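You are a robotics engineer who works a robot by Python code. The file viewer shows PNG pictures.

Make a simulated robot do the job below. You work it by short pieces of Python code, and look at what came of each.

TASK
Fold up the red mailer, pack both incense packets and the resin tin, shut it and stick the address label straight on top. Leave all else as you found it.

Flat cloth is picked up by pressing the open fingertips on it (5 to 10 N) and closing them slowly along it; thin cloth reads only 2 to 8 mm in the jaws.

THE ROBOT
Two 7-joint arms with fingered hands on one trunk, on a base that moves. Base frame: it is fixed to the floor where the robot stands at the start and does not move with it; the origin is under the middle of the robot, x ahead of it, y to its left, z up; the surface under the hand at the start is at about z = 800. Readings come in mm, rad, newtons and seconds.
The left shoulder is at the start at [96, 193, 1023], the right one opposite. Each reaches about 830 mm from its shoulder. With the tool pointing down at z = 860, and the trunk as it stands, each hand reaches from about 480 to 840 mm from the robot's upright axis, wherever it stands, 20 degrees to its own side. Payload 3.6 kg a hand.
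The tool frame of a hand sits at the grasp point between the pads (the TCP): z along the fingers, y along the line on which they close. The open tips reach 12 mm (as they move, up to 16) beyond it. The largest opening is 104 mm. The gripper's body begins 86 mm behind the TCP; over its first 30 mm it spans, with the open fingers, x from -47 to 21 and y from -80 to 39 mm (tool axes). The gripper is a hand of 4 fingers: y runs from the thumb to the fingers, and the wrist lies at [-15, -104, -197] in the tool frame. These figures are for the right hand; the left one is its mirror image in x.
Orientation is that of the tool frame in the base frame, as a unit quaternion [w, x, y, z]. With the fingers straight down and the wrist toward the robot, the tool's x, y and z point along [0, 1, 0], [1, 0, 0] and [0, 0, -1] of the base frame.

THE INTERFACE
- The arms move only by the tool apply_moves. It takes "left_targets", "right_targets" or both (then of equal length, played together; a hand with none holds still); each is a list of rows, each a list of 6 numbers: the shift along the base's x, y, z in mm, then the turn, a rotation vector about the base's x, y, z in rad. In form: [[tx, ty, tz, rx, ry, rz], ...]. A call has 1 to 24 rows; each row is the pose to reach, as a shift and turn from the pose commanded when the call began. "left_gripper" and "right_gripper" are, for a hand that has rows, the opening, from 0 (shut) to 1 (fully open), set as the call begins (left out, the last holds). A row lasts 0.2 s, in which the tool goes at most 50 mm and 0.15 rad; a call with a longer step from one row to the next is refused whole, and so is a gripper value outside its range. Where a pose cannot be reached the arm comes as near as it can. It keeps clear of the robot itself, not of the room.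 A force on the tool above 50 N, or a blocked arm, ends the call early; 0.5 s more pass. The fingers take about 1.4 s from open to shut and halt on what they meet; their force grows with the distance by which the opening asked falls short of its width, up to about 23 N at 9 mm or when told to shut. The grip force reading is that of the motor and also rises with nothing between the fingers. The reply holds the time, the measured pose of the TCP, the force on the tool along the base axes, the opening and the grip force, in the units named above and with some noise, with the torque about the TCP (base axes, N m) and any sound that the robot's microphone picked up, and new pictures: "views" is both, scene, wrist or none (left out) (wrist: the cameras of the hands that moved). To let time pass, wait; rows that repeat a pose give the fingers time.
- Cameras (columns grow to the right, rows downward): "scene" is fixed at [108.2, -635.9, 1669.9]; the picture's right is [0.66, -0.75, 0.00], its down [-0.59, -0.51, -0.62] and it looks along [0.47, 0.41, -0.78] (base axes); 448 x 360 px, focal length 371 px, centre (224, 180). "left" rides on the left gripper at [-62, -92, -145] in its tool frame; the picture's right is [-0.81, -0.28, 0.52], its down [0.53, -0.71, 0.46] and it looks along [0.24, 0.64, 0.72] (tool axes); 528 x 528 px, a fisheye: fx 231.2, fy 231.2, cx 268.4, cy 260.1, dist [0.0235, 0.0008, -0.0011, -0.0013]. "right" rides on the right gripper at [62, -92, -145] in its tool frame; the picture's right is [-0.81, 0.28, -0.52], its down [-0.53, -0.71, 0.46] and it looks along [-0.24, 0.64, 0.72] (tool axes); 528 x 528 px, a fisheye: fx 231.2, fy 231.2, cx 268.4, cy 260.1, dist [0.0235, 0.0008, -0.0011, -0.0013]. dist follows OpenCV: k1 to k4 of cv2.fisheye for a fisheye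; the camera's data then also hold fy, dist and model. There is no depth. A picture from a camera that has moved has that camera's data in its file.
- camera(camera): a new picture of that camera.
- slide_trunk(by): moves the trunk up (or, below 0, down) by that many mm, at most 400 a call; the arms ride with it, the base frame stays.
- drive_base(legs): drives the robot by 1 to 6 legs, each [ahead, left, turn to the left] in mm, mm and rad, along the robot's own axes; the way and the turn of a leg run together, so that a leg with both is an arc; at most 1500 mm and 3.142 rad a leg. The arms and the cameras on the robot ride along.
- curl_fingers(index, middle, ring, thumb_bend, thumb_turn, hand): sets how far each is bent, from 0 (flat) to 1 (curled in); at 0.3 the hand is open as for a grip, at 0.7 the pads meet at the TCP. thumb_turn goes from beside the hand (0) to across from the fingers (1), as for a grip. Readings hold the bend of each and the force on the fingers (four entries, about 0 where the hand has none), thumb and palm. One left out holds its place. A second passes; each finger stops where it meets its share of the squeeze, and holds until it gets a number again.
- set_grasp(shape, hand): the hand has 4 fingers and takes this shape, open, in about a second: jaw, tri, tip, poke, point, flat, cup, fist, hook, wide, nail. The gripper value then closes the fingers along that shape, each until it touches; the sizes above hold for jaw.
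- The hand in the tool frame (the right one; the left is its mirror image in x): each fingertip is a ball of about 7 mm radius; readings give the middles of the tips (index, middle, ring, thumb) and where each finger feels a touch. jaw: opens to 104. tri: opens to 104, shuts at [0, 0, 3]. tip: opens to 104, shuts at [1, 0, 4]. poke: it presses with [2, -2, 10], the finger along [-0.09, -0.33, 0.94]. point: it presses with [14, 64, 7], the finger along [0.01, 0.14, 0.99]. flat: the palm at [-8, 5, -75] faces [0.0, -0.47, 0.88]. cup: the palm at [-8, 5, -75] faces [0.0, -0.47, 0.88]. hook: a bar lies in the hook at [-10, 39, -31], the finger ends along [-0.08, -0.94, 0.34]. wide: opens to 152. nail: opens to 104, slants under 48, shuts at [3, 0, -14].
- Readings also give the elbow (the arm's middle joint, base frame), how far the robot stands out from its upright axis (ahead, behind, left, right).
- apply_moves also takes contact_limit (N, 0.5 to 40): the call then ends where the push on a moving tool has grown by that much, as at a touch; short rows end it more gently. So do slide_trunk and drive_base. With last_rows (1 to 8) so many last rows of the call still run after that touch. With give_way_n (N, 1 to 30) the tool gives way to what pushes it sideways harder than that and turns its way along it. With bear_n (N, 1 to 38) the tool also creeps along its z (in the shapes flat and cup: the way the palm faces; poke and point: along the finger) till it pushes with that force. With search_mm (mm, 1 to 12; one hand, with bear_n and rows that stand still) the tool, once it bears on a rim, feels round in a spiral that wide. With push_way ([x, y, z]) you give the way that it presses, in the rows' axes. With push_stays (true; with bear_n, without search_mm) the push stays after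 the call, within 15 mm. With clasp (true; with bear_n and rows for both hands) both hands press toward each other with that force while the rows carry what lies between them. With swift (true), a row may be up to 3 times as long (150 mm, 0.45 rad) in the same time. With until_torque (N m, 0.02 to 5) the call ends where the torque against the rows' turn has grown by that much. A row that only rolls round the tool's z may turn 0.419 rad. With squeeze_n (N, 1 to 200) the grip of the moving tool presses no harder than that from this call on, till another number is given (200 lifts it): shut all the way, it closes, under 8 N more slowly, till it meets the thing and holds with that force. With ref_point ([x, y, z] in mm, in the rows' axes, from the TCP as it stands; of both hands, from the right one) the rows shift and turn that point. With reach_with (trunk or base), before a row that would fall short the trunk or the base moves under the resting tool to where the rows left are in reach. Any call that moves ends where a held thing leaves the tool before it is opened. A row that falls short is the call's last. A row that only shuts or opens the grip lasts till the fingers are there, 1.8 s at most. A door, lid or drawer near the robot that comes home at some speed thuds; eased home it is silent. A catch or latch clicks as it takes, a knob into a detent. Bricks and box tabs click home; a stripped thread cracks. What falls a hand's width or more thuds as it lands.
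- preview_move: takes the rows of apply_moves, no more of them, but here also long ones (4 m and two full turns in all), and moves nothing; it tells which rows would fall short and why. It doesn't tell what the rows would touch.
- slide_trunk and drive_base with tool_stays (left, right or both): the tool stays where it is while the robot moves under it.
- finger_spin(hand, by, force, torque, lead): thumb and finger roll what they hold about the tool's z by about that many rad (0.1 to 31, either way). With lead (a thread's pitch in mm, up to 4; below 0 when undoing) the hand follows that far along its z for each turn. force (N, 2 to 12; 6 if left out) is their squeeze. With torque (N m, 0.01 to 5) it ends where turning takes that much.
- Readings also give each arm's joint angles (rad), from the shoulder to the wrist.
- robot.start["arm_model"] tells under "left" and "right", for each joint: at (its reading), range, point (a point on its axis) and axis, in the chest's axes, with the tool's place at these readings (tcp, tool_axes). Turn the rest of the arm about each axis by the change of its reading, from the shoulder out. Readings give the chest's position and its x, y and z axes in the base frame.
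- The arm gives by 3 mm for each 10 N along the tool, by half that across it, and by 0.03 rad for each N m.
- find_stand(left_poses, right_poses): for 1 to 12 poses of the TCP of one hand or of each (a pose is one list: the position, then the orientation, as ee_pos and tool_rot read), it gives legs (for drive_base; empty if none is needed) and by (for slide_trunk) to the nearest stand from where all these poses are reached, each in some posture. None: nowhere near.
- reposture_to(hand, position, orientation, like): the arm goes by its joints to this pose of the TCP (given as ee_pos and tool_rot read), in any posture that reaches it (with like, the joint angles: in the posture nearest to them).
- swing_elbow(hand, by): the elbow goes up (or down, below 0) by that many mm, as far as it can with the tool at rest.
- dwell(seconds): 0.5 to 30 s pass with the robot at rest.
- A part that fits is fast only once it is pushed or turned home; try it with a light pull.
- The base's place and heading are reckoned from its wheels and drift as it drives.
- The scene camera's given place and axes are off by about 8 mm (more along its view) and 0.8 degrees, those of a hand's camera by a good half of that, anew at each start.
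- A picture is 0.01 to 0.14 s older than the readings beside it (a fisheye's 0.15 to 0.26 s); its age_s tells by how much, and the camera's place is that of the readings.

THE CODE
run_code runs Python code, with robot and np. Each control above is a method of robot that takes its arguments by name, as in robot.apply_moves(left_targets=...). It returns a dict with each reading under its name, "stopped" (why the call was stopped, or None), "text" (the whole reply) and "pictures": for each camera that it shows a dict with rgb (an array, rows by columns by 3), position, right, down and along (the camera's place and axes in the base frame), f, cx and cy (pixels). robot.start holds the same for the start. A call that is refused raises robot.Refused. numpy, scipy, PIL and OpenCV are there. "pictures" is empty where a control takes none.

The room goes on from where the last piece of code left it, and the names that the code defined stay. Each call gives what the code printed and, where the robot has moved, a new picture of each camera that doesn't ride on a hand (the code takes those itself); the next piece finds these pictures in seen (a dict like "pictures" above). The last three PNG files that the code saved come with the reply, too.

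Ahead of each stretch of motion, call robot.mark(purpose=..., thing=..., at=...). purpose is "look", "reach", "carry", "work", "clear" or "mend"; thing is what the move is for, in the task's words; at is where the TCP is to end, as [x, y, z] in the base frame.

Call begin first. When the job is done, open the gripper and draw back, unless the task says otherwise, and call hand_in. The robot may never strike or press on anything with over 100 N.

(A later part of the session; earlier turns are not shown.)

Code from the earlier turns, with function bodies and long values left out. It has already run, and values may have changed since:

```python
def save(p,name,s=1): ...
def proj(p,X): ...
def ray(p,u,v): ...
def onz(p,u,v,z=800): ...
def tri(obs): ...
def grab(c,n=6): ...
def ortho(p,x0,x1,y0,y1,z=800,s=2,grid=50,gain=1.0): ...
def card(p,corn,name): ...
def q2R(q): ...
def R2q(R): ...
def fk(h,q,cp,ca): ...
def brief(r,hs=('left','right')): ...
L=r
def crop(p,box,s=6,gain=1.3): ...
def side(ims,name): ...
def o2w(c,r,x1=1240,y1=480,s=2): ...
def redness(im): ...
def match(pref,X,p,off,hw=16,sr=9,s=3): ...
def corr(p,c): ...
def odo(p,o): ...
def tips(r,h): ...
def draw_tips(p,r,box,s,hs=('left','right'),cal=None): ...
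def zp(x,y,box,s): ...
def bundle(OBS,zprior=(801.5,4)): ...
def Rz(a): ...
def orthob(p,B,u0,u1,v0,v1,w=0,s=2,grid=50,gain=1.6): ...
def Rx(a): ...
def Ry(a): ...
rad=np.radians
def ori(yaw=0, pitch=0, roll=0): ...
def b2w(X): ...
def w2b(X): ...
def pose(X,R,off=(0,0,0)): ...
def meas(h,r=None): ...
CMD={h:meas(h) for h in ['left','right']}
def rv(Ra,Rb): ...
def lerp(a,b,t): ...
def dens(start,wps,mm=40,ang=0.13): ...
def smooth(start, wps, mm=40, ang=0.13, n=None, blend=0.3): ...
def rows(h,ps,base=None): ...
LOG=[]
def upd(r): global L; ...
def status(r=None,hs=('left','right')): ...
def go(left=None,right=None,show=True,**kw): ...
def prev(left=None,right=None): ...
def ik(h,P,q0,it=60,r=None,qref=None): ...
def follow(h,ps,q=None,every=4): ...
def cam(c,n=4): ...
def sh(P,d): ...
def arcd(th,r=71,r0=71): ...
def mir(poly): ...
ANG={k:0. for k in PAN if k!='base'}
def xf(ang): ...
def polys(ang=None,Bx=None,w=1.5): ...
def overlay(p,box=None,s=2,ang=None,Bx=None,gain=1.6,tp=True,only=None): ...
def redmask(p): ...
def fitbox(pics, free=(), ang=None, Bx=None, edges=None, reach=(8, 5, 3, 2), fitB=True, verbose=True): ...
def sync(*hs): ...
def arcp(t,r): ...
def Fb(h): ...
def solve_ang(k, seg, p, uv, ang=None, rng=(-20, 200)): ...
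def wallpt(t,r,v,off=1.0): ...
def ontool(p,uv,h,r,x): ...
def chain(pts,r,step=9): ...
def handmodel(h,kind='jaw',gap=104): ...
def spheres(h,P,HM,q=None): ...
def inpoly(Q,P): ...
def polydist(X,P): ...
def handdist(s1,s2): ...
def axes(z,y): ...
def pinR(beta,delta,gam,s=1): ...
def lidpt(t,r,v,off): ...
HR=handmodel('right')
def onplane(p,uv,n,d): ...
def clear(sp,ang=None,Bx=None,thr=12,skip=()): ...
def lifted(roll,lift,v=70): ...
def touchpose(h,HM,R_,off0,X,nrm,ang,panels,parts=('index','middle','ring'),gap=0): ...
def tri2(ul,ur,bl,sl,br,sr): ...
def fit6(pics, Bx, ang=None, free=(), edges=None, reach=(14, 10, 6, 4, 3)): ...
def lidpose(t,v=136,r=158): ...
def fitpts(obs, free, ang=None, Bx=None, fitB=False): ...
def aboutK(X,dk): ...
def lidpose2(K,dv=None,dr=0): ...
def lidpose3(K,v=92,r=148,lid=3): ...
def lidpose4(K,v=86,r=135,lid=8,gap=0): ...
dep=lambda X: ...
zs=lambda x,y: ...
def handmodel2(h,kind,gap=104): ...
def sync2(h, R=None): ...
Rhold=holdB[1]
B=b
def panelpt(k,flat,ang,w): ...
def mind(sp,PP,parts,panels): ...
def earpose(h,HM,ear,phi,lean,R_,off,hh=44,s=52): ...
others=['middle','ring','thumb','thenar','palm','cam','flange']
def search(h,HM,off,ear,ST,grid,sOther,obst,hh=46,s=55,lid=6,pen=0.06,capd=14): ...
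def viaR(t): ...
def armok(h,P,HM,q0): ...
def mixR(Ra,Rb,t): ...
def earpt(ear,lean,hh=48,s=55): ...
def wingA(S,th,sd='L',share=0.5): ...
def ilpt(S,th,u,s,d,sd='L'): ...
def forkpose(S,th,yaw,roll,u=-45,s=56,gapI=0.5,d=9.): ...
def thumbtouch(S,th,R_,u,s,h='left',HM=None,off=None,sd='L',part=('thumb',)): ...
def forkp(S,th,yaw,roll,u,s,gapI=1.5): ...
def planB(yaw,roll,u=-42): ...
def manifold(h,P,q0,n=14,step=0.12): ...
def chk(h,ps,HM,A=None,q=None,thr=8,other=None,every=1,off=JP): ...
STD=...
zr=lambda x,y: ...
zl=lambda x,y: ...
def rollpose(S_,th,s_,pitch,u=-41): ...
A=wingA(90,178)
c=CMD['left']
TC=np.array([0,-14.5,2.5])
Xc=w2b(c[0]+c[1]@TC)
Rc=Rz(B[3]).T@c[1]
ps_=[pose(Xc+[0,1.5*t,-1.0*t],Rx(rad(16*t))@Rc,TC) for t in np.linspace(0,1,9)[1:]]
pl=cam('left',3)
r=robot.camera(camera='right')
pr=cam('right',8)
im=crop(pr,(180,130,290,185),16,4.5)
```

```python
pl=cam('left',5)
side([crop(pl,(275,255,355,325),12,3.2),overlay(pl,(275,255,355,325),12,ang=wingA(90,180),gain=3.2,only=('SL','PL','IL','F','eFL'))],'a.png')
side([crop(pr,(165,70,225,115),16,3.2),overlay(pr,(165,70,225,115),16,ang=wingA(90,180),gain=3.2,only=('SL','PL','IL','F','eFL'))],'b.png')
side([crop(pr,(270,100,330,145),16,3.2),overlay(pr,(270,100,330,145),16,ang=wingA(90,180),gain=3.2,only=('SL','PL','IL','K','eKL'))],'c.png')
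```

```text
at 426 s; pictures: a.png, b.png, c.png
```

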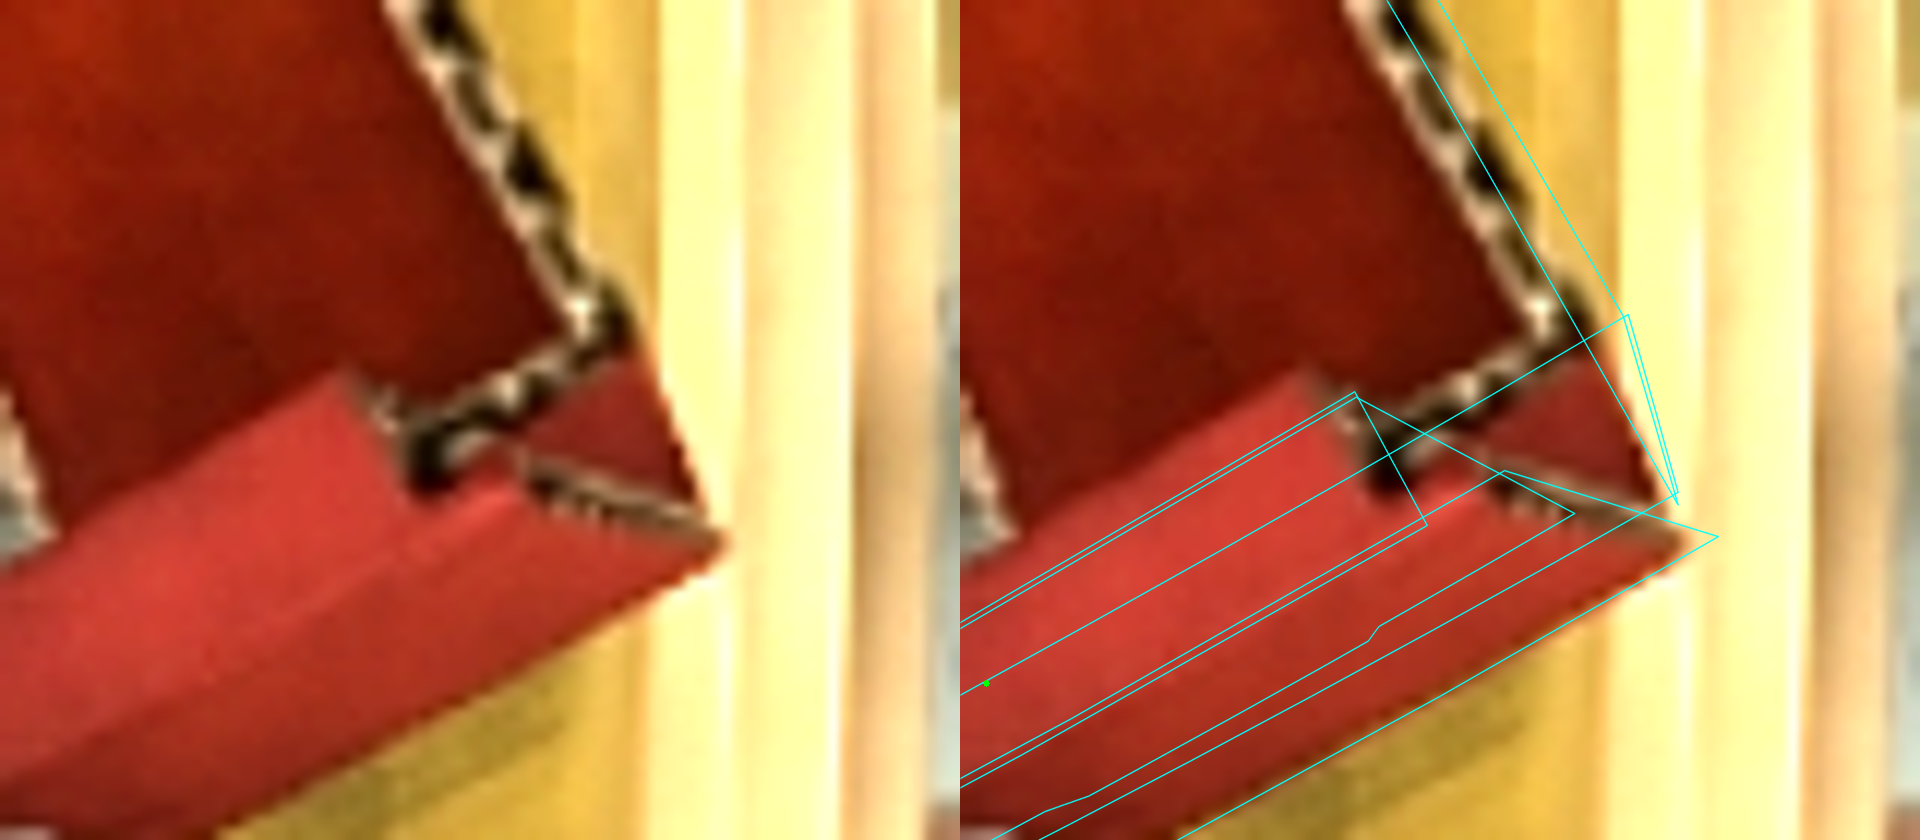

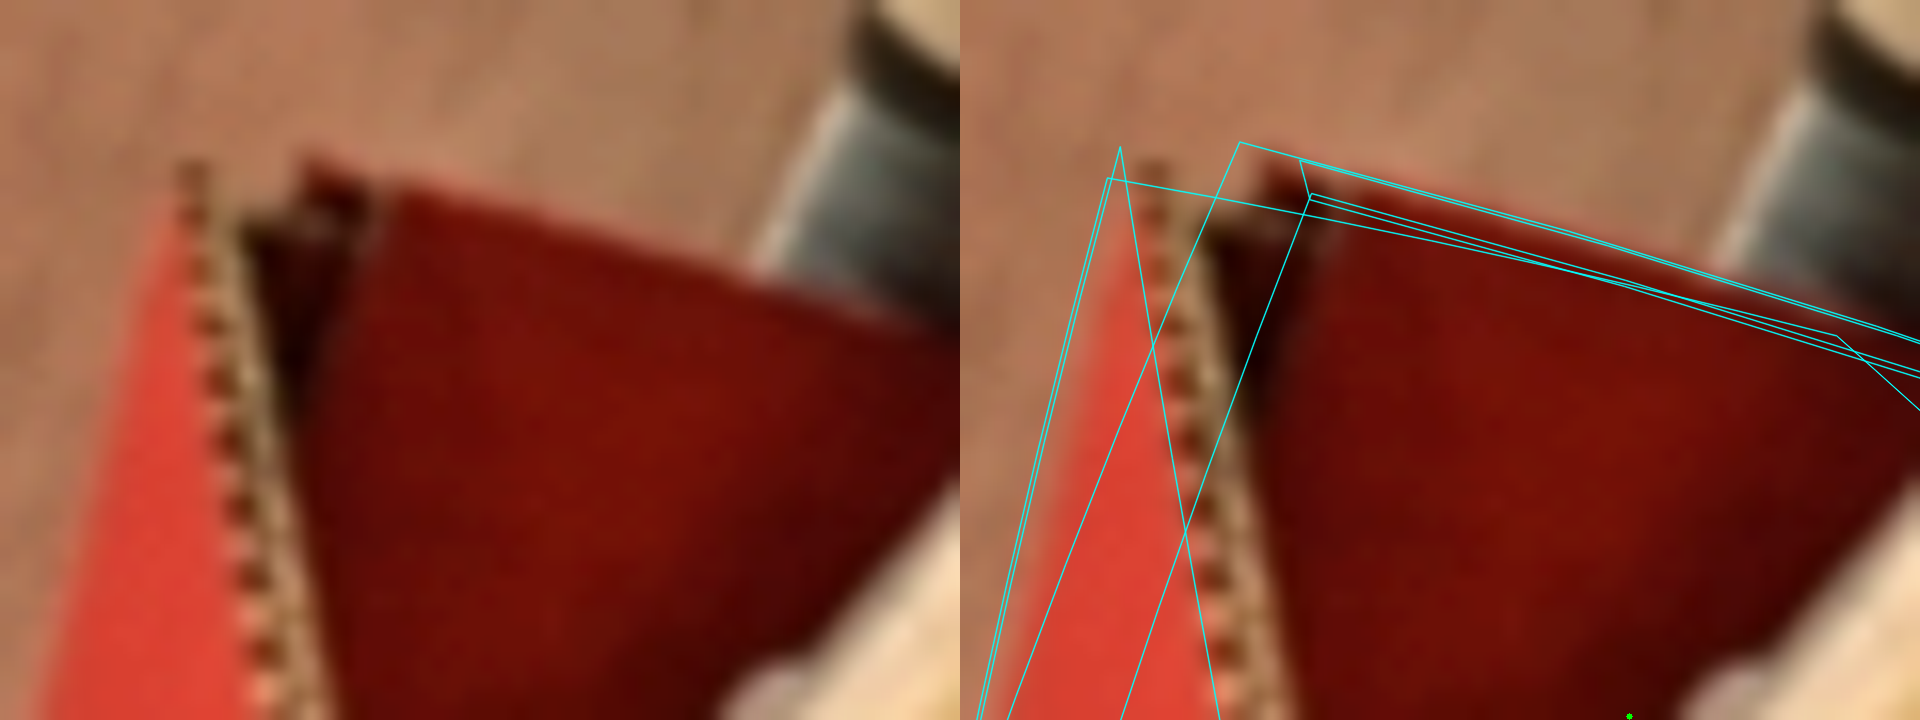

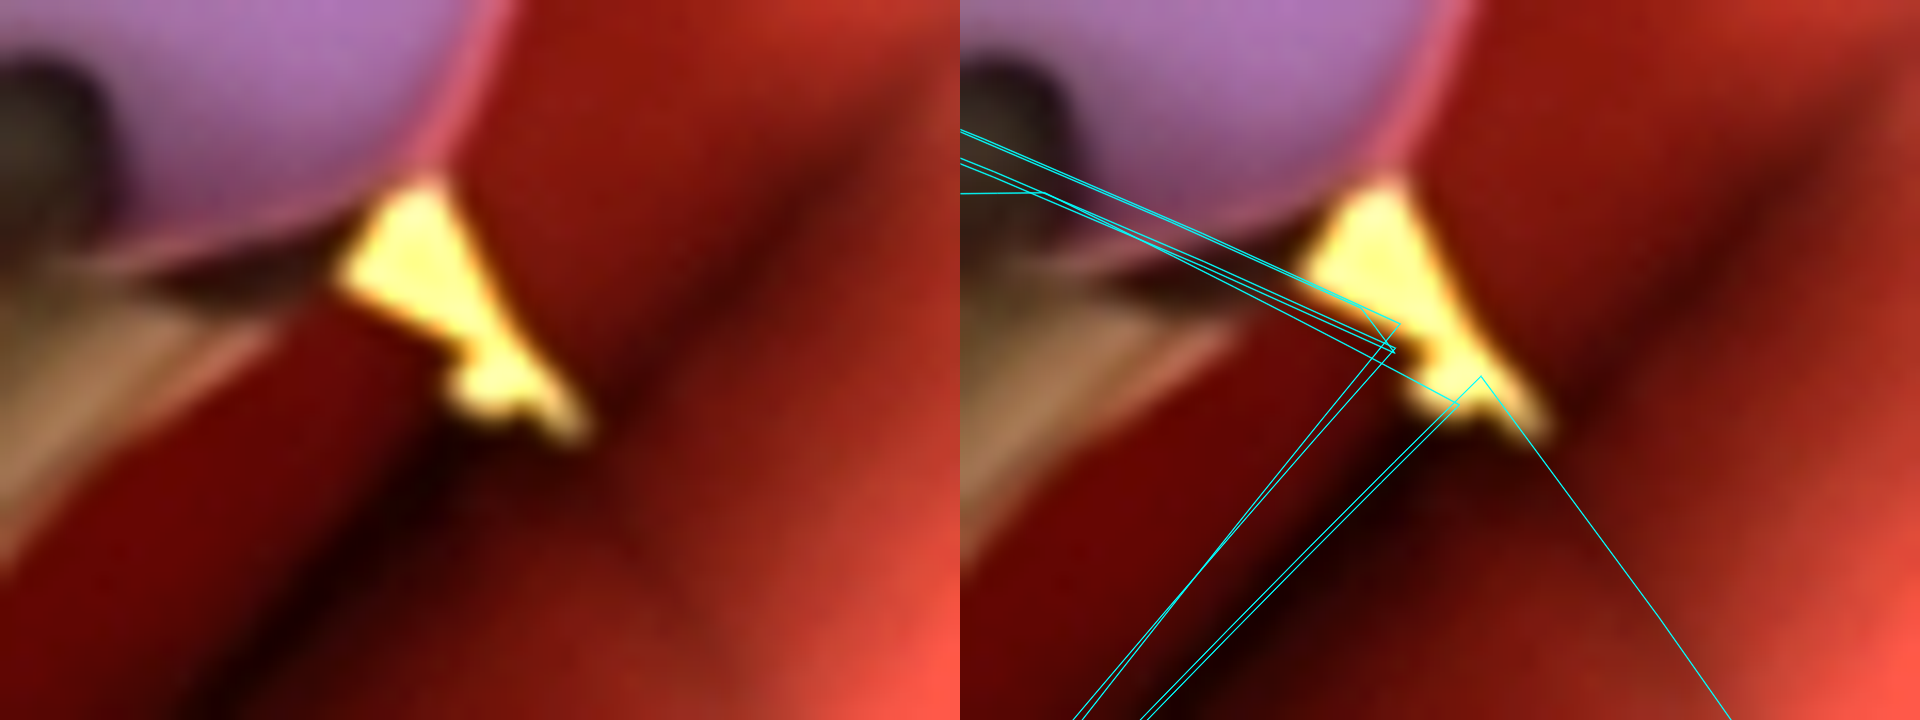

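```python
sync2('left'); c=CMD['left']; FC=np.array([3,-4.0,3.5]); Xc=w2b(c[0]+c[1]@FC); Rc=Rz(B[3]).T@c[1]
ps_=[pose(Xc+[0,1.0*t,-4.0*t],Rx(rad(-20*t))@Rc,FC) for t in np.linspace(0,1,9)[1:]]
r=go(left=ps_+[ps_[-1]]*2,left_gripper=0.0,squeeze_n=9)
print(L['left_fingertips'])
pr=cam('right',6)
side([crop(pr,(165,70,225,115),16,3.2),crop(pr,(180,130,290,185),9,4.5)],'a.png')
```

```text
left cmd-meas [-0.2  0.2 -4. ] fit 0.8
t=430.7 stopped=None
 left: box=[-29.6 105.2  30.3] err=[ 1.8 -1.1  5.1] rerr=0.032 F=[-2.7 -0.2  8.4] T=[0.08, -0.01, -0.02] gap=7.0 ff=[4.4, 2.9, 0.9, 0.0, 7.6, 0.0]
   tips=[[-35.9, 102.9, 27.0], [-18.3, 102.2, 27.1], [-3.2, 101.3, 30.5], [-28.5, 123.8, 28.4]] q=[1.22, 1.09, -0.89, 2.08, 1.5, -1.07, -0.55] elb=[-181.  449.  225.]
 right: box=[-15.1 -73.9  12.4] err=[-0.1  0.6 -0.8] rerr=0.017 F=[ 3.7 -1.6 17.3] T=[-0.13, 0.06, 0.1] gap=93.0 ff=[0.0, 7.8, 0.0, 0.0, 9.9, 0.0]
   tips=[[18.9, -26.5, 11.5], [33.5, -37.3, 9.6], [46.0, -47.7, 14.8], [-53.4, -116.9, 9.7]] q=[1.89, 0.7, -1.74, 1.94, -2.04, 0.7, -2.83] elb=[-242. -390.  276.]
 | left_mean force: [-2.42, -0.56, 10.32]
 | left_touch: [[-4.9, -3.2, 2.7], [12.4, -2.3, 3.1], [26.6, -1.6, 0.5], [2.4, -11.7, 2.1]]
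 | right_mean force: [3.2, -1.0, 17.71]
 | right_still pressing with: 18
 | right_touch: [-, [-7.5, 61.9, 11.8], -, [3.6, -62.2, 7.9]]
[[-6.4, 2.2, 3.2], [11.2, 3.3, 3.3], [26.3, 4.4, 0.1], [1.4, -18.5, 2.0]]
at 434 s; pictures: scene, a.png
```

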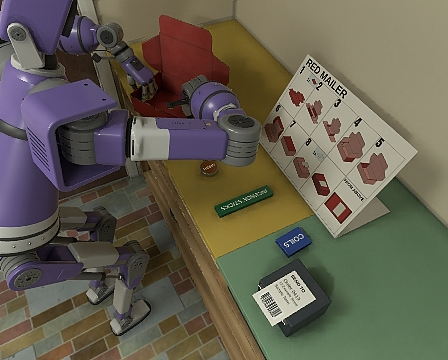

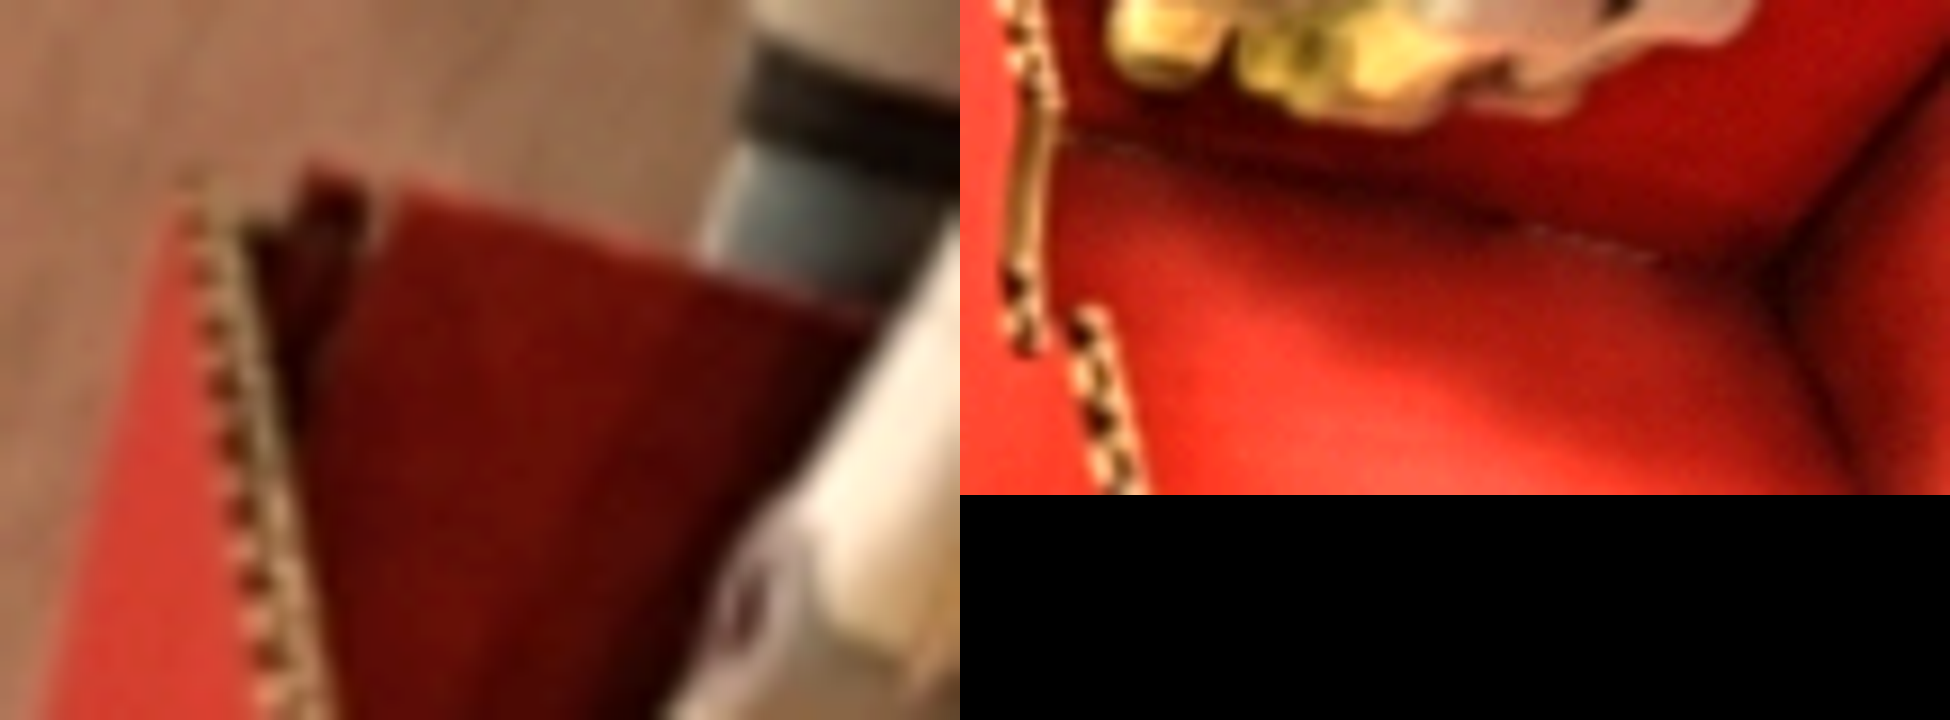

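```python
c=(meas('left')[0]+np.array([0,0,2.0]),CMD['left'][1])
r=go(left=[c],left_gripper=0.22)
print(L['left_fingertips'])
pr=cam('right',6)
side([crop(pr,(165,70,225,115),16,3.2),crop(pr,(180,130,290,185),9,4.5)],'a.png')
```

```text
t=437.1 stopped=None
 left: box=[-28.2 104.7  33.2] err=[ 1.4 -0.5  0.9] rerr=0.032 F=[-1.6 -2.4 -1.2] T=[0.01, -0.01, 0.01] gap=11.5 ff=[0.7, 0.7, 0.6, 0.1, 0.0, 0.0]
   tips=[[-34.0, 98.3, 29.2], [-17.4, 98.7, 30.6], [-0.6, 99.5, 34.1], [-28.4, 124.3, 30.7]] q=[1.23, 1.09, -0.88, 2.08, 1.51, -1.07, -0.56] elb=[-179.  446.  222.]
 right: box=[-14.8 -73.7  12.3] err=[ 0.2  0.9 -0.9] rerr=0.016 F=[ 1.6 -1.5 16.7] T=[-0.15, 0.06, 0.1] gap=92.8 ff=[0.1, 7.9, 0.0, 0.1, 10.0, 0.0]
   tips=[[19.0, -26.2, 11.5], [33.6, -36.8, 9.6], [46.1, -47.2, 14.8], [-53.8, -115.6, 9.8]] q=[1.89, 0.7, -1.74, 1.94, -2.04, 0.7, -2.83] elb=[-242. -390.  276.]
 | left_touch: [[-5.3, 0.7, 3.8], [11.1, 0.4, 3.2], [28.0, 0.1, 0.2], -]
 | right_still pressing with: 18
 | right_touch: [-, [-8.1, 61.8, 11.4], -, [4.0, -63.1, 8.0]]
[[-6.0, 6.3, 3.9], [10.7, 6.2, 2.7], [27.5, 5.7, -0.6], [0.1, -19.6, 2.6]]
at 441 s; pictures: scene, a.png
```

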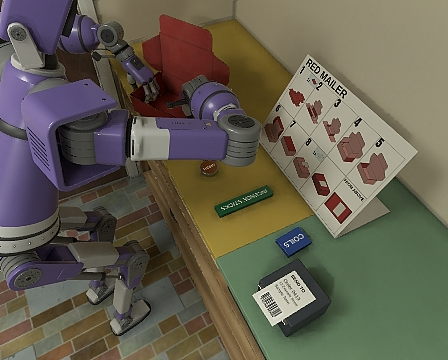

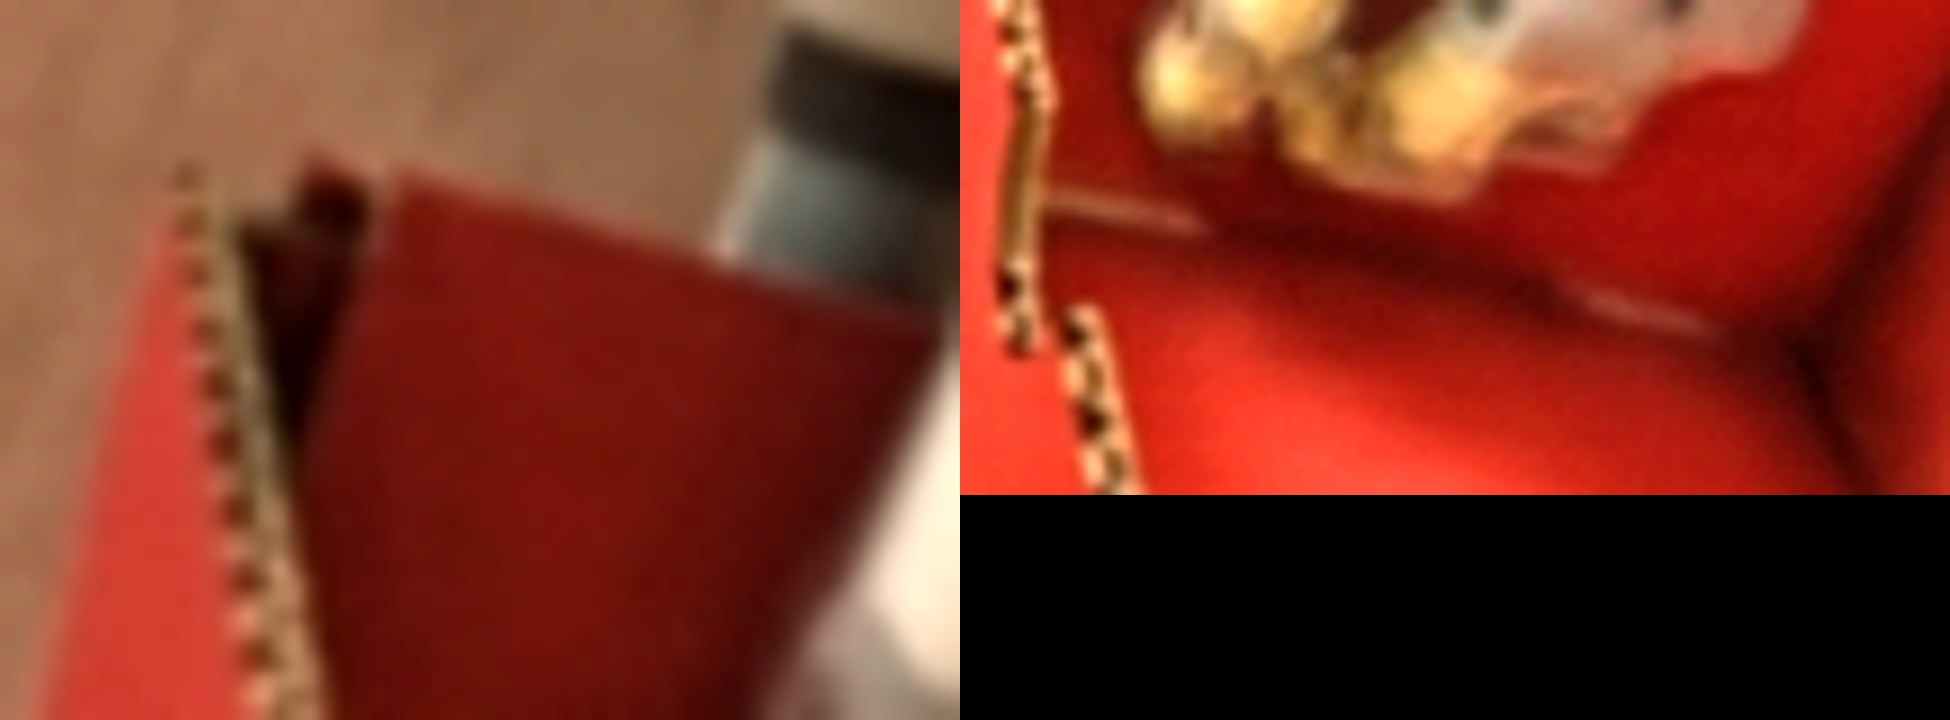

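```python
sync('left')
ANG.update(SL=90,PL=72,IL=108,F=84,K=85,lid=0,dL=58,eFL=90,eKL=90)
B[:]=[743.0,156.6,800,0.168]
HRp=handmodel('right','poke'); PKR=np.array([2.6,0.3,3.4]); HL10=handmodel('left','jaw',10)
PP=polys(ANG,None,0.8); qR=np.array(L['right_joint angles']); qL=np.array(L['left_joint angles'])
res=[]
Ls=[]
for ul in (-30,-42):
  for pl_ in (10,25):
    for rl in (0,15,30):
        P=pose([ul,112,38],ori(-89,pl_,rl),[0,-3,3]); q,e,_,_=ik('left',P,qL); sp=spheres('left',P,HL10,q)
        m=min(mind(sp,PP,['palm','cam','flange','thenar'],['dL','lid','F','PL']),mind(sp,PP,['index','middle','ring','thumb'],['F','dL']))
        Ls.append(((ul,pl_,rl),sp,m,e))
print([(k,m[0],round(e)) for k,_,m,e in Ls])
for ur in (10,20,30):
  for y_ in (45,60,75,90):
    for p_ in (10,20,30,40):
      for r_ in (-20,-10,0,10):
        P=pose([ur,108.5,82],ori(y_,p_,r_),PKR); q,e,er,_=ik('right',P,qR)
        if e>1 or abs(q[6])>2.95: continue
        sp=spheres('right',P,HRp,q); m1=mind(sp,PP,others+['index','wrist'],['dL','lid','tuck','K','F','dR'])
        for k,sl,m,e2 in Ls:
            hd_=handdist(sp,sl); res.append((min(m1[0],hd_[0],m[0]+6),ur,(y_,p_,r_),k,m1,hd_,q.round(1)))
res.sort(key=lambda t:-t[0])
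for t in res[:14]: print(t)
```

```text
[((-30, 10, 0), 18, 0), ((-30, 10, 15), 19, 0), ((-30, 10, 30), 11, 0), ((-30, 25, 0), 21, 0), ((-30, 25, 15), 25, 0), ((-30, 25, 30), 11, 0), ((-42, 10, 0), 20, 0), ((-42, 10, 15), 14, 0), ((-42, 10, 30), 1, 0), ((-42, 25, 0), 22, 0), ((-42, 25, 15), 13, 0), ((-42, 25, 30), 2, 0)]
(18, 20, (60, 40, 0), (-42, 25, 15), (18, 'middle', 'dL'), (18, 'thumb', 'ring'), array([ 1.6,  0.5, -1.5,  1.8, -2.4,  0.2, -2.7]))
(18, 20, (60, 40, 10), (-42, 25, 15), (18, 'middle', 'dL'), (19, 'thumb', 'ring'), array([ 1.7,  0.5, -1.6,  1.7, -2.1,  0.1, -2.8]))
(17, 20, (60, 40, 0), (-30, 25, 30), (18, 'middle', 'dL'), (17, 'thumb', 'ring'), array([ 1.6,  0.5, -1.5,  1.8, -2.4,  0.2, -2.7]))
(17, 20, (60, 40, 10), (-30, 25, 30), (18, 'middle', 'dL'), (18, 'thumb', 'ring'), array([ 1.7,  0.5, -1.6,  1.7, -2.1,  0.1, -2.8]))
(16, 10, (75, 40, 0), (-42, 25, 15), (19, 'ring', 'dL'), (16, 'index', 'ring'), array([ 2.2,  0.2, -2.3,  1.6, -1.9, -0.5, -2.8]))
(16, 10, (75, 40, 10), (-42, 25, 15), (16, 'ring', 'dL'), (18, 'index', 'ring'), array([ 2.2,  0.2, -2.4,  1.6, -2. , -0.6, -2.5]))
(16, 10, (90, 40, -10), (-30, 10, 30), (16, 'ring', 'dL'), (17, 'index', 'ring'), array([ 2.3,  0.1, -2.5,  1.4, -2.2, -0.8, -2.7]))
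(16, 20, (60, 40, -10), (-30, 25, 30), (19, 'middle', 'dL'), (16, 'thumb', 'ring'), array([ 1.6,  0.5, -1.5,  1.9, -2.7,  0.2, -2.7]))
(16, 20, (60, 40, -10), (-42, 25, 15), (19, 'middle', 'dL'), (16, 'index', 'ring'), array([ 1.6,  0.5, -1.5,  1.9, -2.7,  0.2, -2.7]))
(16, 20, (90, 40, -20), (-30, 10, 30), (16, 'ring', 'dL'), (20, 'index', 'palm'), array([ 2.3,  0.1, -2.4,  1.5, -2.2, -0.7, -2.9]))
(16, 20, (90, 40, -20), (-30, 25, 30), (16, 'ring', 'dL'), (20, 'index', 'ring'), array([ 2.3,  0.1, -2.4,  1.5, -2.2, -0.7, -2.9]))
(15, 10, (75, 40, 0), (-30, 25, 30), (19, 'ring', 'dL'), (15, 'index', 'ring'), array([ 2.2,  0.2, -2.3,  1.6, -1.9, -0.5, -2.8]))
(15, 10, (75, 40, 10), (-30, 25, 30), (16, 'ring', 'dL'), (15, 'index', 'ring'), array([ 2.2,  0.2, -2.4,  1.6, -2. , -0.6, -2.5]))
(15, 10, (90, 40, -10), (-30, 25, 30), (16, 'ring', 'dL'), (15, 'index', 'ring'), array([ 2.3,  0.1, -2.5,  1.4, -2.2, -0.8, -2.7]))
at 441 s; pictures: none, as the robot has not moved
```

```python
c=CMD['left']; WC=np.array([3,-7.0,3.0])
P1=pose([-26,112.5,33],ori(-89.5,20,2),WC)
r=go(left=dens(c,[P1],mm=5,ang=0.1),show=False); print(r['stopped'],Fb('left'))
r=go(left=[P1,P1],left_gripper=0.0,squeeze_n=200); print(L['left_fingertips'])
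FT=np.array(L['left_fingertips']); WC=np.array([3,(FT[:2,1].mean()+FT[3,1])/2,3.0]); Xc=w2b(CMD['left'][0]+CMD['left'][1]@WC); print(WC,Xc)
ps_=[pose([Xc[0],113.0,Xc[2]-3.5*t],ori(-89.5,20-31*t,2),WC) for t in np.linspace(0,1,9)[1:]]
r=go(left=ps_+[ps_[-1]]); print(L['left_fingertips'])
pr=cam('right',4)
side([crop(pr,(165,70,225,115),16,3.2),crop(pr,(180,130,290,185),9,4.5)],'a.png')
```

```text
None [-0.4543  2.1056  0.6   ]
t=445.7 stopped=None
 left: box=[-30.  111.1  34.1] err=[-0.9  4.2 -4. ] rerr=0.007 F=[-0.9  8.3 -3.1] T=[0.06, 0.05, 0.0] gap=12.6 ff=[7.5, 1.1, 1.5, 0.1, 18.6, 0.0]
   tips=[[-36.2, 102.2, 35.2], [-19.1, 100.1, 36.0], [-2.5, 100.2, 40.0], [-29.9, 120.3, 28.8]] q=[0.95, 1.21, -0.72, 2.0, 1.98, -0.78, -1.1] elb=[-224.  479.  225.]
 right: box=[-13.4 -74.9  14.6] err=[ 2.3 -0.5  1.4] rerr=0.010 F=[ 0.4 -5.3 19.5] T=[0.2, -0.27, -0.05] gap=93.1 ff=[0.0, 12.4, 0.0, 0.0, 6.7, 0.0]
   tips=[[20.5, -27.5, 14.5], [33.8, -40.0, 11.6], [47.5, -48.6, 17.9], [-52.2, -117.2, 11.6]] q=[1.89, 0.71, -1.74, 1.94, -2.05, 0.69, -2.82] elb=[-244. -394.  275.]
 | left_mean force: [-2.05, 6.8, -2.25]
 | left_touch: [[-5.9, 5.8, 1.3], [10.5, 5.5, -0.6], [26.7, 6.5, -3.3], [-0.7, -5.5, 2.8]]
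 | right_mean force: [1.15, -3.14, 18.76]
 | right_still pressing with: 18
 | right_touch: [-, [-8.8, 61.1, 12.2], -, [3.7, -63.9, 8.4]]
[[-6.2, 8.8, 1.8], [11.0, 10.9, 2.3], [27.7, 12.0, -1.0], [0.0, -10.5, 1.9]]
[ 3.    -0.325  3.   ] [-26.0249 106.2271  35.2816]
t=448.3 stopped=None
 left: box=[-31.7 111.2  35.4] err=[-2.5 -0.9  0.8] rerr=0.009 F=[-0.7 -3.9  2.3] T=[-0.17, -0.07, -0.04] gap=8.7 ff=[16.6, 6.6, 1.2, 0.0, 20.2, 0.0]
   tips=[[-35.8, 102.4, 31.2], [-20.1, 101.6, 33.2], [-4.7, 100.1, 35.0], [-31.7, 120.7, 35.6]] q=[1.34, 1.02, -0.95, 2.11, 1.37, -1.27, -0.42] elb=[-156.  430.  222.]
 right: box=[-15.5 -74.5  12.3] err=[ 0.2 -0.  -0.9] rerr=0.019 F=[ 1.8 -3.7 17.8] T=[-0.18, 0.0, 0.02] gap=92.4 ff=[0.1, 8.3, 0.1, 0.0, 10.3, 0.1]
   tips=[[18.5, -27.1, 11.3], [32.5, -37.4, 9.8], [45.6, -48.3, 14.6], [-54.4, -115.8, 10.1]] q=[1.9, 0.71, -1.74, 1.94, -2.04, 0.7, -2.82] elb=[-242. -390.  275.]
 | left_touch: [[-3.2, 6.1, 2.6], [12.6, 4.9, 3.5], [27.3, 4.6, 0.4], [-0.1, -3.7, 0.9]]
 | right_still pressing with: 18
 | right_touch: [-, [-8.5, 61.8, 11.0], -, [3.9, -63.1, 8.5]]
[[-4.3, 9.3, 2.4], [11.4, 9.9, 0.7], [26.9, 11.2, -0.9], [0.0, -9.4, 1.6]]
at 451 s; pictures: scene, a.png
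```

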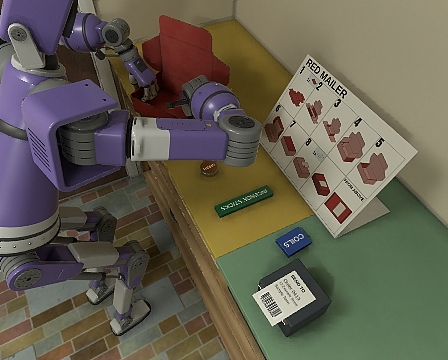

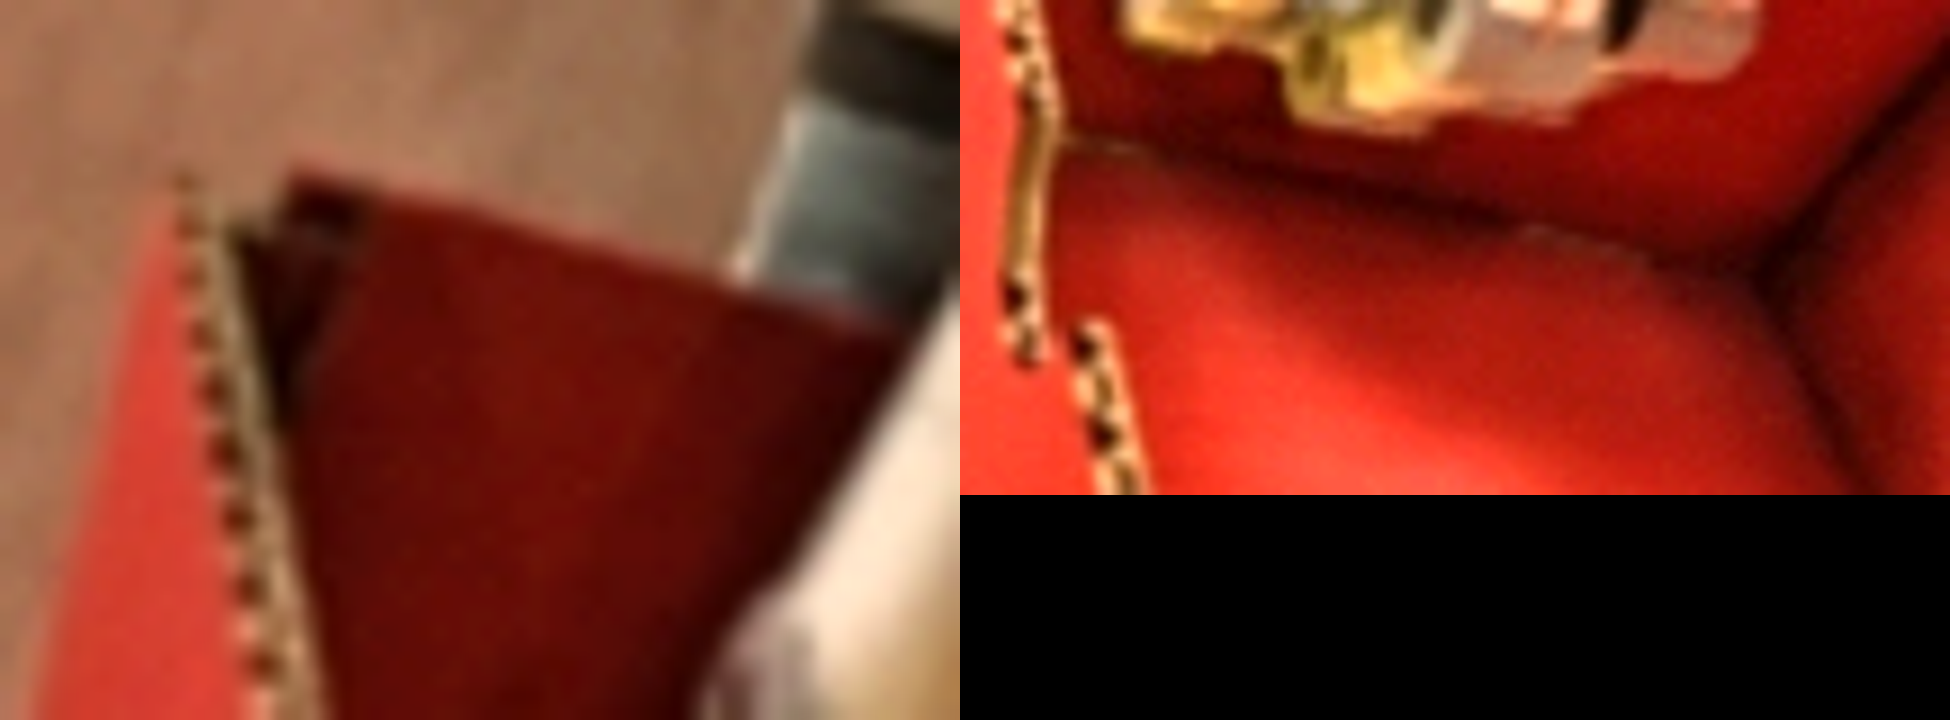

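```python
HR62=handmodel('right','jaw',66); IR62=HR62['index'][-1,:3].copy(); print(IR62)
qR=np.array(L['right_joint angles']); qL=np.array(L['left_joint angles'])
res=[]; Ls=[]
for pl_ in (5,15):
    for rl in (2,12,22):
        P=pose([-30,112,35],ori(-89,pl_,rl),[0,0,3]); q,e,_,_=ik('left',P,qL); sp=spheres('left',P,HL10,q)
        m=min(mind(sp,PP,['palm','cam','flange','thenar'],['dL','lid','F','PL']),mind(sp,PP,['index','middle','ring','thumb'],['F','dL']))
        Ls.append(((pl_,rl),sp,m,e))
print([(k,m[0],round(e)) for k,_,m,e in Ls])
for ur in (18,26,34):
  for y_ in (35,50,65,80):
    for p_ in (5,15,25):
      for r_ in (-20,-10,0,10,20):
        P=pose([ur,108.5,82],ori(y_,p_,r_),IR62); q,e,er,_=ik('right',P,qR)
        if e>1 or abs(q[6])>2.95: continue
        sp=spheres('right',P,HR62,q); m1=mind(sp,PP,others+['index','wrist'],['dL','lid','tuck','K','F','dR']); m2=mind(sp,PP,['middle','ring'],['PL','IL'])
        if m2[0]<2: continue
        for k,sl,m,e2 in Ls:
            hd_=handdist(sp,sl); res.append((min(m1[0],hd_[0],m[0]+6),ur,(y_,p_,r_),k,m1,hd_,q.round(1)))
res.sort(key=lambda t:-t[0])
for t in res[:16]: print(t)
```

```text
[ 6.     39.3654  3.3654]
[((5, 2), 19, 0), ((5, 12), 18, 0), ((5, 22), 17, 0), ((15, 2), 24, 0), ((15, 12), 24, 0), ((15, 22), 18, 0)]
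(20, 26, (50, 25, 0), (15, 22), (20, 'middle', 'dL'), (20, 'index', 'ring'), array([ 1.7,  0.5, -1.5,  2. , -2.6,  0.6, -2.4]))
(20, 26, (50, 25, 10), (15, 22), (20, 'ring', 'lid'), (24, 'thumb', 'middle'), array([ 1.7,  0.5, -1.5,  1.9, -2.4,  0.5, -2.5]))
(19, 18, (50, 15, 10), (15, 22), (21, 'middle', 'dL'), (19, 'index', 'ring'), array([ 1.8,  0.4, -1.6,  1.9, -2.1,  0.6, -2.6]))
(19, 18, (50, 15, 20), (15, 22), (20, 'ring', 'lid'), (19, 'index', 'ring'), array([ 1.8,  0.5, -1.6,  1.8, -1.8,  0.5, -2.7]))
(19, 18, (50, 25, 20), (15, 22), (25, 'middle', 'dL'), (19, 'index', 'ring'), array([ 1.7,  0.5, -1.5,  1.9, -2.1,  0.4, -2.6]))
(19, 26, (50, 25, 10), (5, 22), (20, 'ring', 'lid'), (19, 'thumb', 'middle'), array([ 1.7,  0.5, -1.5,  1.9, -2.4,  0.5, -2.5]))
(18, 18, (50, 5, 10), (15, 22), (18, 'middle', 'dL'), (19, 'index', 'ring'), array([ 1.9,  0.4, -1.6,  1.8, -1.9,  0.8, -2.7]))
(18, 18, (50, 15, 0), (15, 22), (21, 'middle', 'dL'), (18, 'index', 'palm'), array([ 1.8,  0.4, -1.6,  2. , -2.4,  0.7, -2.5]))
(18, 26, (50, 25, 20), (15, 22), (18, 'ring', 'lid'), (20, 'thumb', 'middle'), array([ 1.7,  0.5, -1.5,  1.8, -2.1,  0.4, -2.6]))
(17, 18, (50, 5, 0), (5, 22), (17, 'middle', 'dL'), (17, 'thumb', 'middle'), array([ 2. ,  0.3, -1.6,  1.9, -2.1,  0.9, -2.5]))
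(17, 18, (50, 5, 0), (15, 22), (17, 'middle', 'dL'), (19, 'index', 'ring'), array([ 2. ,  0.3, -1.6,  1.9, -2.1,  0.9, -2.5]))
(17, 18, (50, 25, 10), (15, 22), (24, 'middle', 'dL'), (17, 'index', 'ring'), array([ 1.7,  0.5, -1.5,  1.9, -2.4,  0.5, -2.5]))
(17, 26, (50, 15, 0), (5, 22), (17, 'middle', 'dL'), (20, 'thumb', 'middle'), array([ 1.8,  0.4, -1.6,  1.9, -2.3,  0.7, -2.5]))
(17, 26, (50, 15, 0), (15, 22), (17, 'middle', 'dL'), (25, 'index', 'palm'), array([ 1.8,  0.4, -1.6,  1.9, -2.3,  0.7, -2.5]))
(17, 26, (50, 15, 10), (5, 22), (17, 'middle', 'dL'), (18, 'thumb', 'middle'), array([ 1.8,  0.4, -1.6,  1.8, -2.1,  0.6, -2.6]))
(17, 26, (50, 15, 10), (15, 12), (17, 'middle', 'dL'), (18, 'index', 'ring'), array([ 1.8,  0.4, -1.6,  1.8, -2.1,  0.6, -2.6]))
at 451 s; pictures: none, as the robot has not moved
```

```python
sync2('right',Rhold); c=CMD['right']
Rp=ori(50,18,10); Pp=pose([21,108,96],Rp,IR62)
pr_=smooth(c,[sh(c,[0,0,28]),pose([24,40,88],mixR(Rz(B[3]).T@c[1],Rp,0.6),IR62),Pp],mm=22)
Pl=pose([-28,112,36],ori(-89,15,20),[0,0,3])
pl__=[lerp(CMD['left'],Pl,min(1,(i+1)/6)) for i in range(len(pr_))]
sL=spheres('left',Pl,HL10,qL)
chk('right',pr_,[HR]*3+[HR62]*(len(pr_)-3),ANG,thr=12,other=sL,off=IR62)
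prev(left=pl__,right=pr_)
```

```text
right cmd-meas [ -2.4  -0.8 -10.7] fit 0.7
  0 [  5. -40.  20.] e 0 [ 1.9  0.7 -1.7  2.  -2.   0.7 -2.8]  index-base:11 middle-table:11 middle-base:10 thumb-table:11 thumb-base:9 thumb-F:10 thumb-eFR:10 thumb-SR:9 111
  1 [  8. -26.  37.] e 0 [ 1.9  0.7 -1.7  2.  -2.   0.7 -2.8]   98
  2 [ 12. -10.  51.] e 0 [ 1.9  0.7 -1.7  2.  -2.   0.7 -2.8]   80
  3 [16.  8. 64.] e 0 [ 1.9  0.6 -1.7  1.9 -2.   0.7 -2.8]   72
  4 [20. 26. 76.] e 0 [ 1.9  0.6 -1.6  1.9 -2.   0.7 -2.7]   56
  5 [22. 46. 85.] e 0 [ 1.9  0.6 -1.6  1.9 -2.   0.7 -2.7]   40
  6 [23. 66. 91.] e 0 [ 1.9  0.5 -1.6  1.9 -2.1  0.6 -2.6]   27
  7 [22. 87. 94.] e 0 [ 1.9  0.5 -1.6  1.9 -2.1  0.6 -2.6]   20
  8 [ 21. 108.  96.] e 0 [ 1.8  0.5 -1.6  1.9 -2.2  0.6 -2.5]  index-PL:12 21
every row is in reach
left fingertips at the last pose, as now bent (base frame): [[689.0, 253.0, 834.0], [705.0, 255.0, 843.0], [720.0, 257.0, 849.0], [694.0, 272.0, 833.0]]
right fingertips at the last pose, as now bent (base frame): [[755.0, 281.0, 902.0], [770.0, 275.0, 899.0], [785.0, 266.0, 900.0], [699.0, 187.0, 869.0]]
at 455 s; pictures: scene
```

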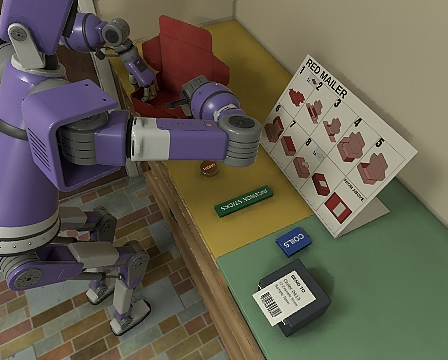

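```python
r=go(left=dens(CMD['left'],[Pl],mm=5,ang=0.1),left_gripper=0.0,squeeze_n=8,show=False); print(r['stopped'],Fb('left'),r['left_finger forces'])
c1=sh(c,[2,0.8,16])
pr_=[c1]+smooth(c1,[sh(c1,[0,3,16]),pose([24,40,88],mixR(Rz(B[3]).T@c[1],Rp,0.6),IR62),Pp],mm=22)
robot.mark(purpose='reach',thing='top of the left inner wall of the red mailer',at=Pp[0].tolist())
r=go(right=pr_,right_gripper=0.63); print(L['right_fingertips'],L['left_fingertips'])
pr=cam('right',4); pl=cam('left',2)
overlay(pr,s=1.9,gain=2.1).save('a.png'); overlay(pl,s=1.9,gain=1.9).save('b.png')
```

```text
None [-0.5766 -0.4094 -5.    ] [3.3, 2.6, 2.1, 0.0, 7.0, 0.0]
t=461.2 stopped=None
 left: box=[-29.3 113.7  37.6] err=[-0.3  0.9 -1.1] rerr=0.010 F=[-0.3  0.1 -0.4] T=[0.03, 0.01, -0.02] gap=10.5 ff=[3.4, 2.1, 1.6, 0.0, 7.0, 0.0]
   tips=[[-34.6, 101.6, 34.1], [-18.9, 102.1, 42.2], [-4.7, 102.4, 49.0], [-28.0, 122.4, 33.9]] q=[0.97, 1.35, -0.85, 2.22, 1.61, -0.49, -0.97] elb=[-235.  497.  260.]
 right: box=[-0.4 77.4 86.7] err=[0.  1.7 0.6] rerr=0.003 F=[ 0.5  0.2 -0.5] T=[0.03, -0.05, -0.02] gap=67.8 ff=[0.0, 0.0, 0.1, 0.1, 0.0, 0.0]
   tips=[[21.8, 110.1, 95.6], [34.6, 100.0, 93.0], [46.8, 86.7, 93.8], [-26.6, 50.9, 72.1]] q=[1.81, 0.46, -1.56, 1.91, -2.18, 0.61, -2.53] elb=[-199. -335.  251.]
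 | left_touch: [[-6.1, 6.4, 2.2], [10.6, 5.6, 0.9], [26.8, 7.5, -0.5], [0.0, -4.1, 3.9]]
[[5.4, 39.8, 4.5], [-11.1, 40.3, 4.4], [-28.6, 39.3, 0.0], [0.6, -40.0, 2.7]] [[-6.3, 11.3, 4.5], [11.2, 11.5, 2.2], [26.9, 11.8, 0.6], [0.0, -9.4, 1.6]]
at 461 s; pictures: scene, a.png, b.png
```

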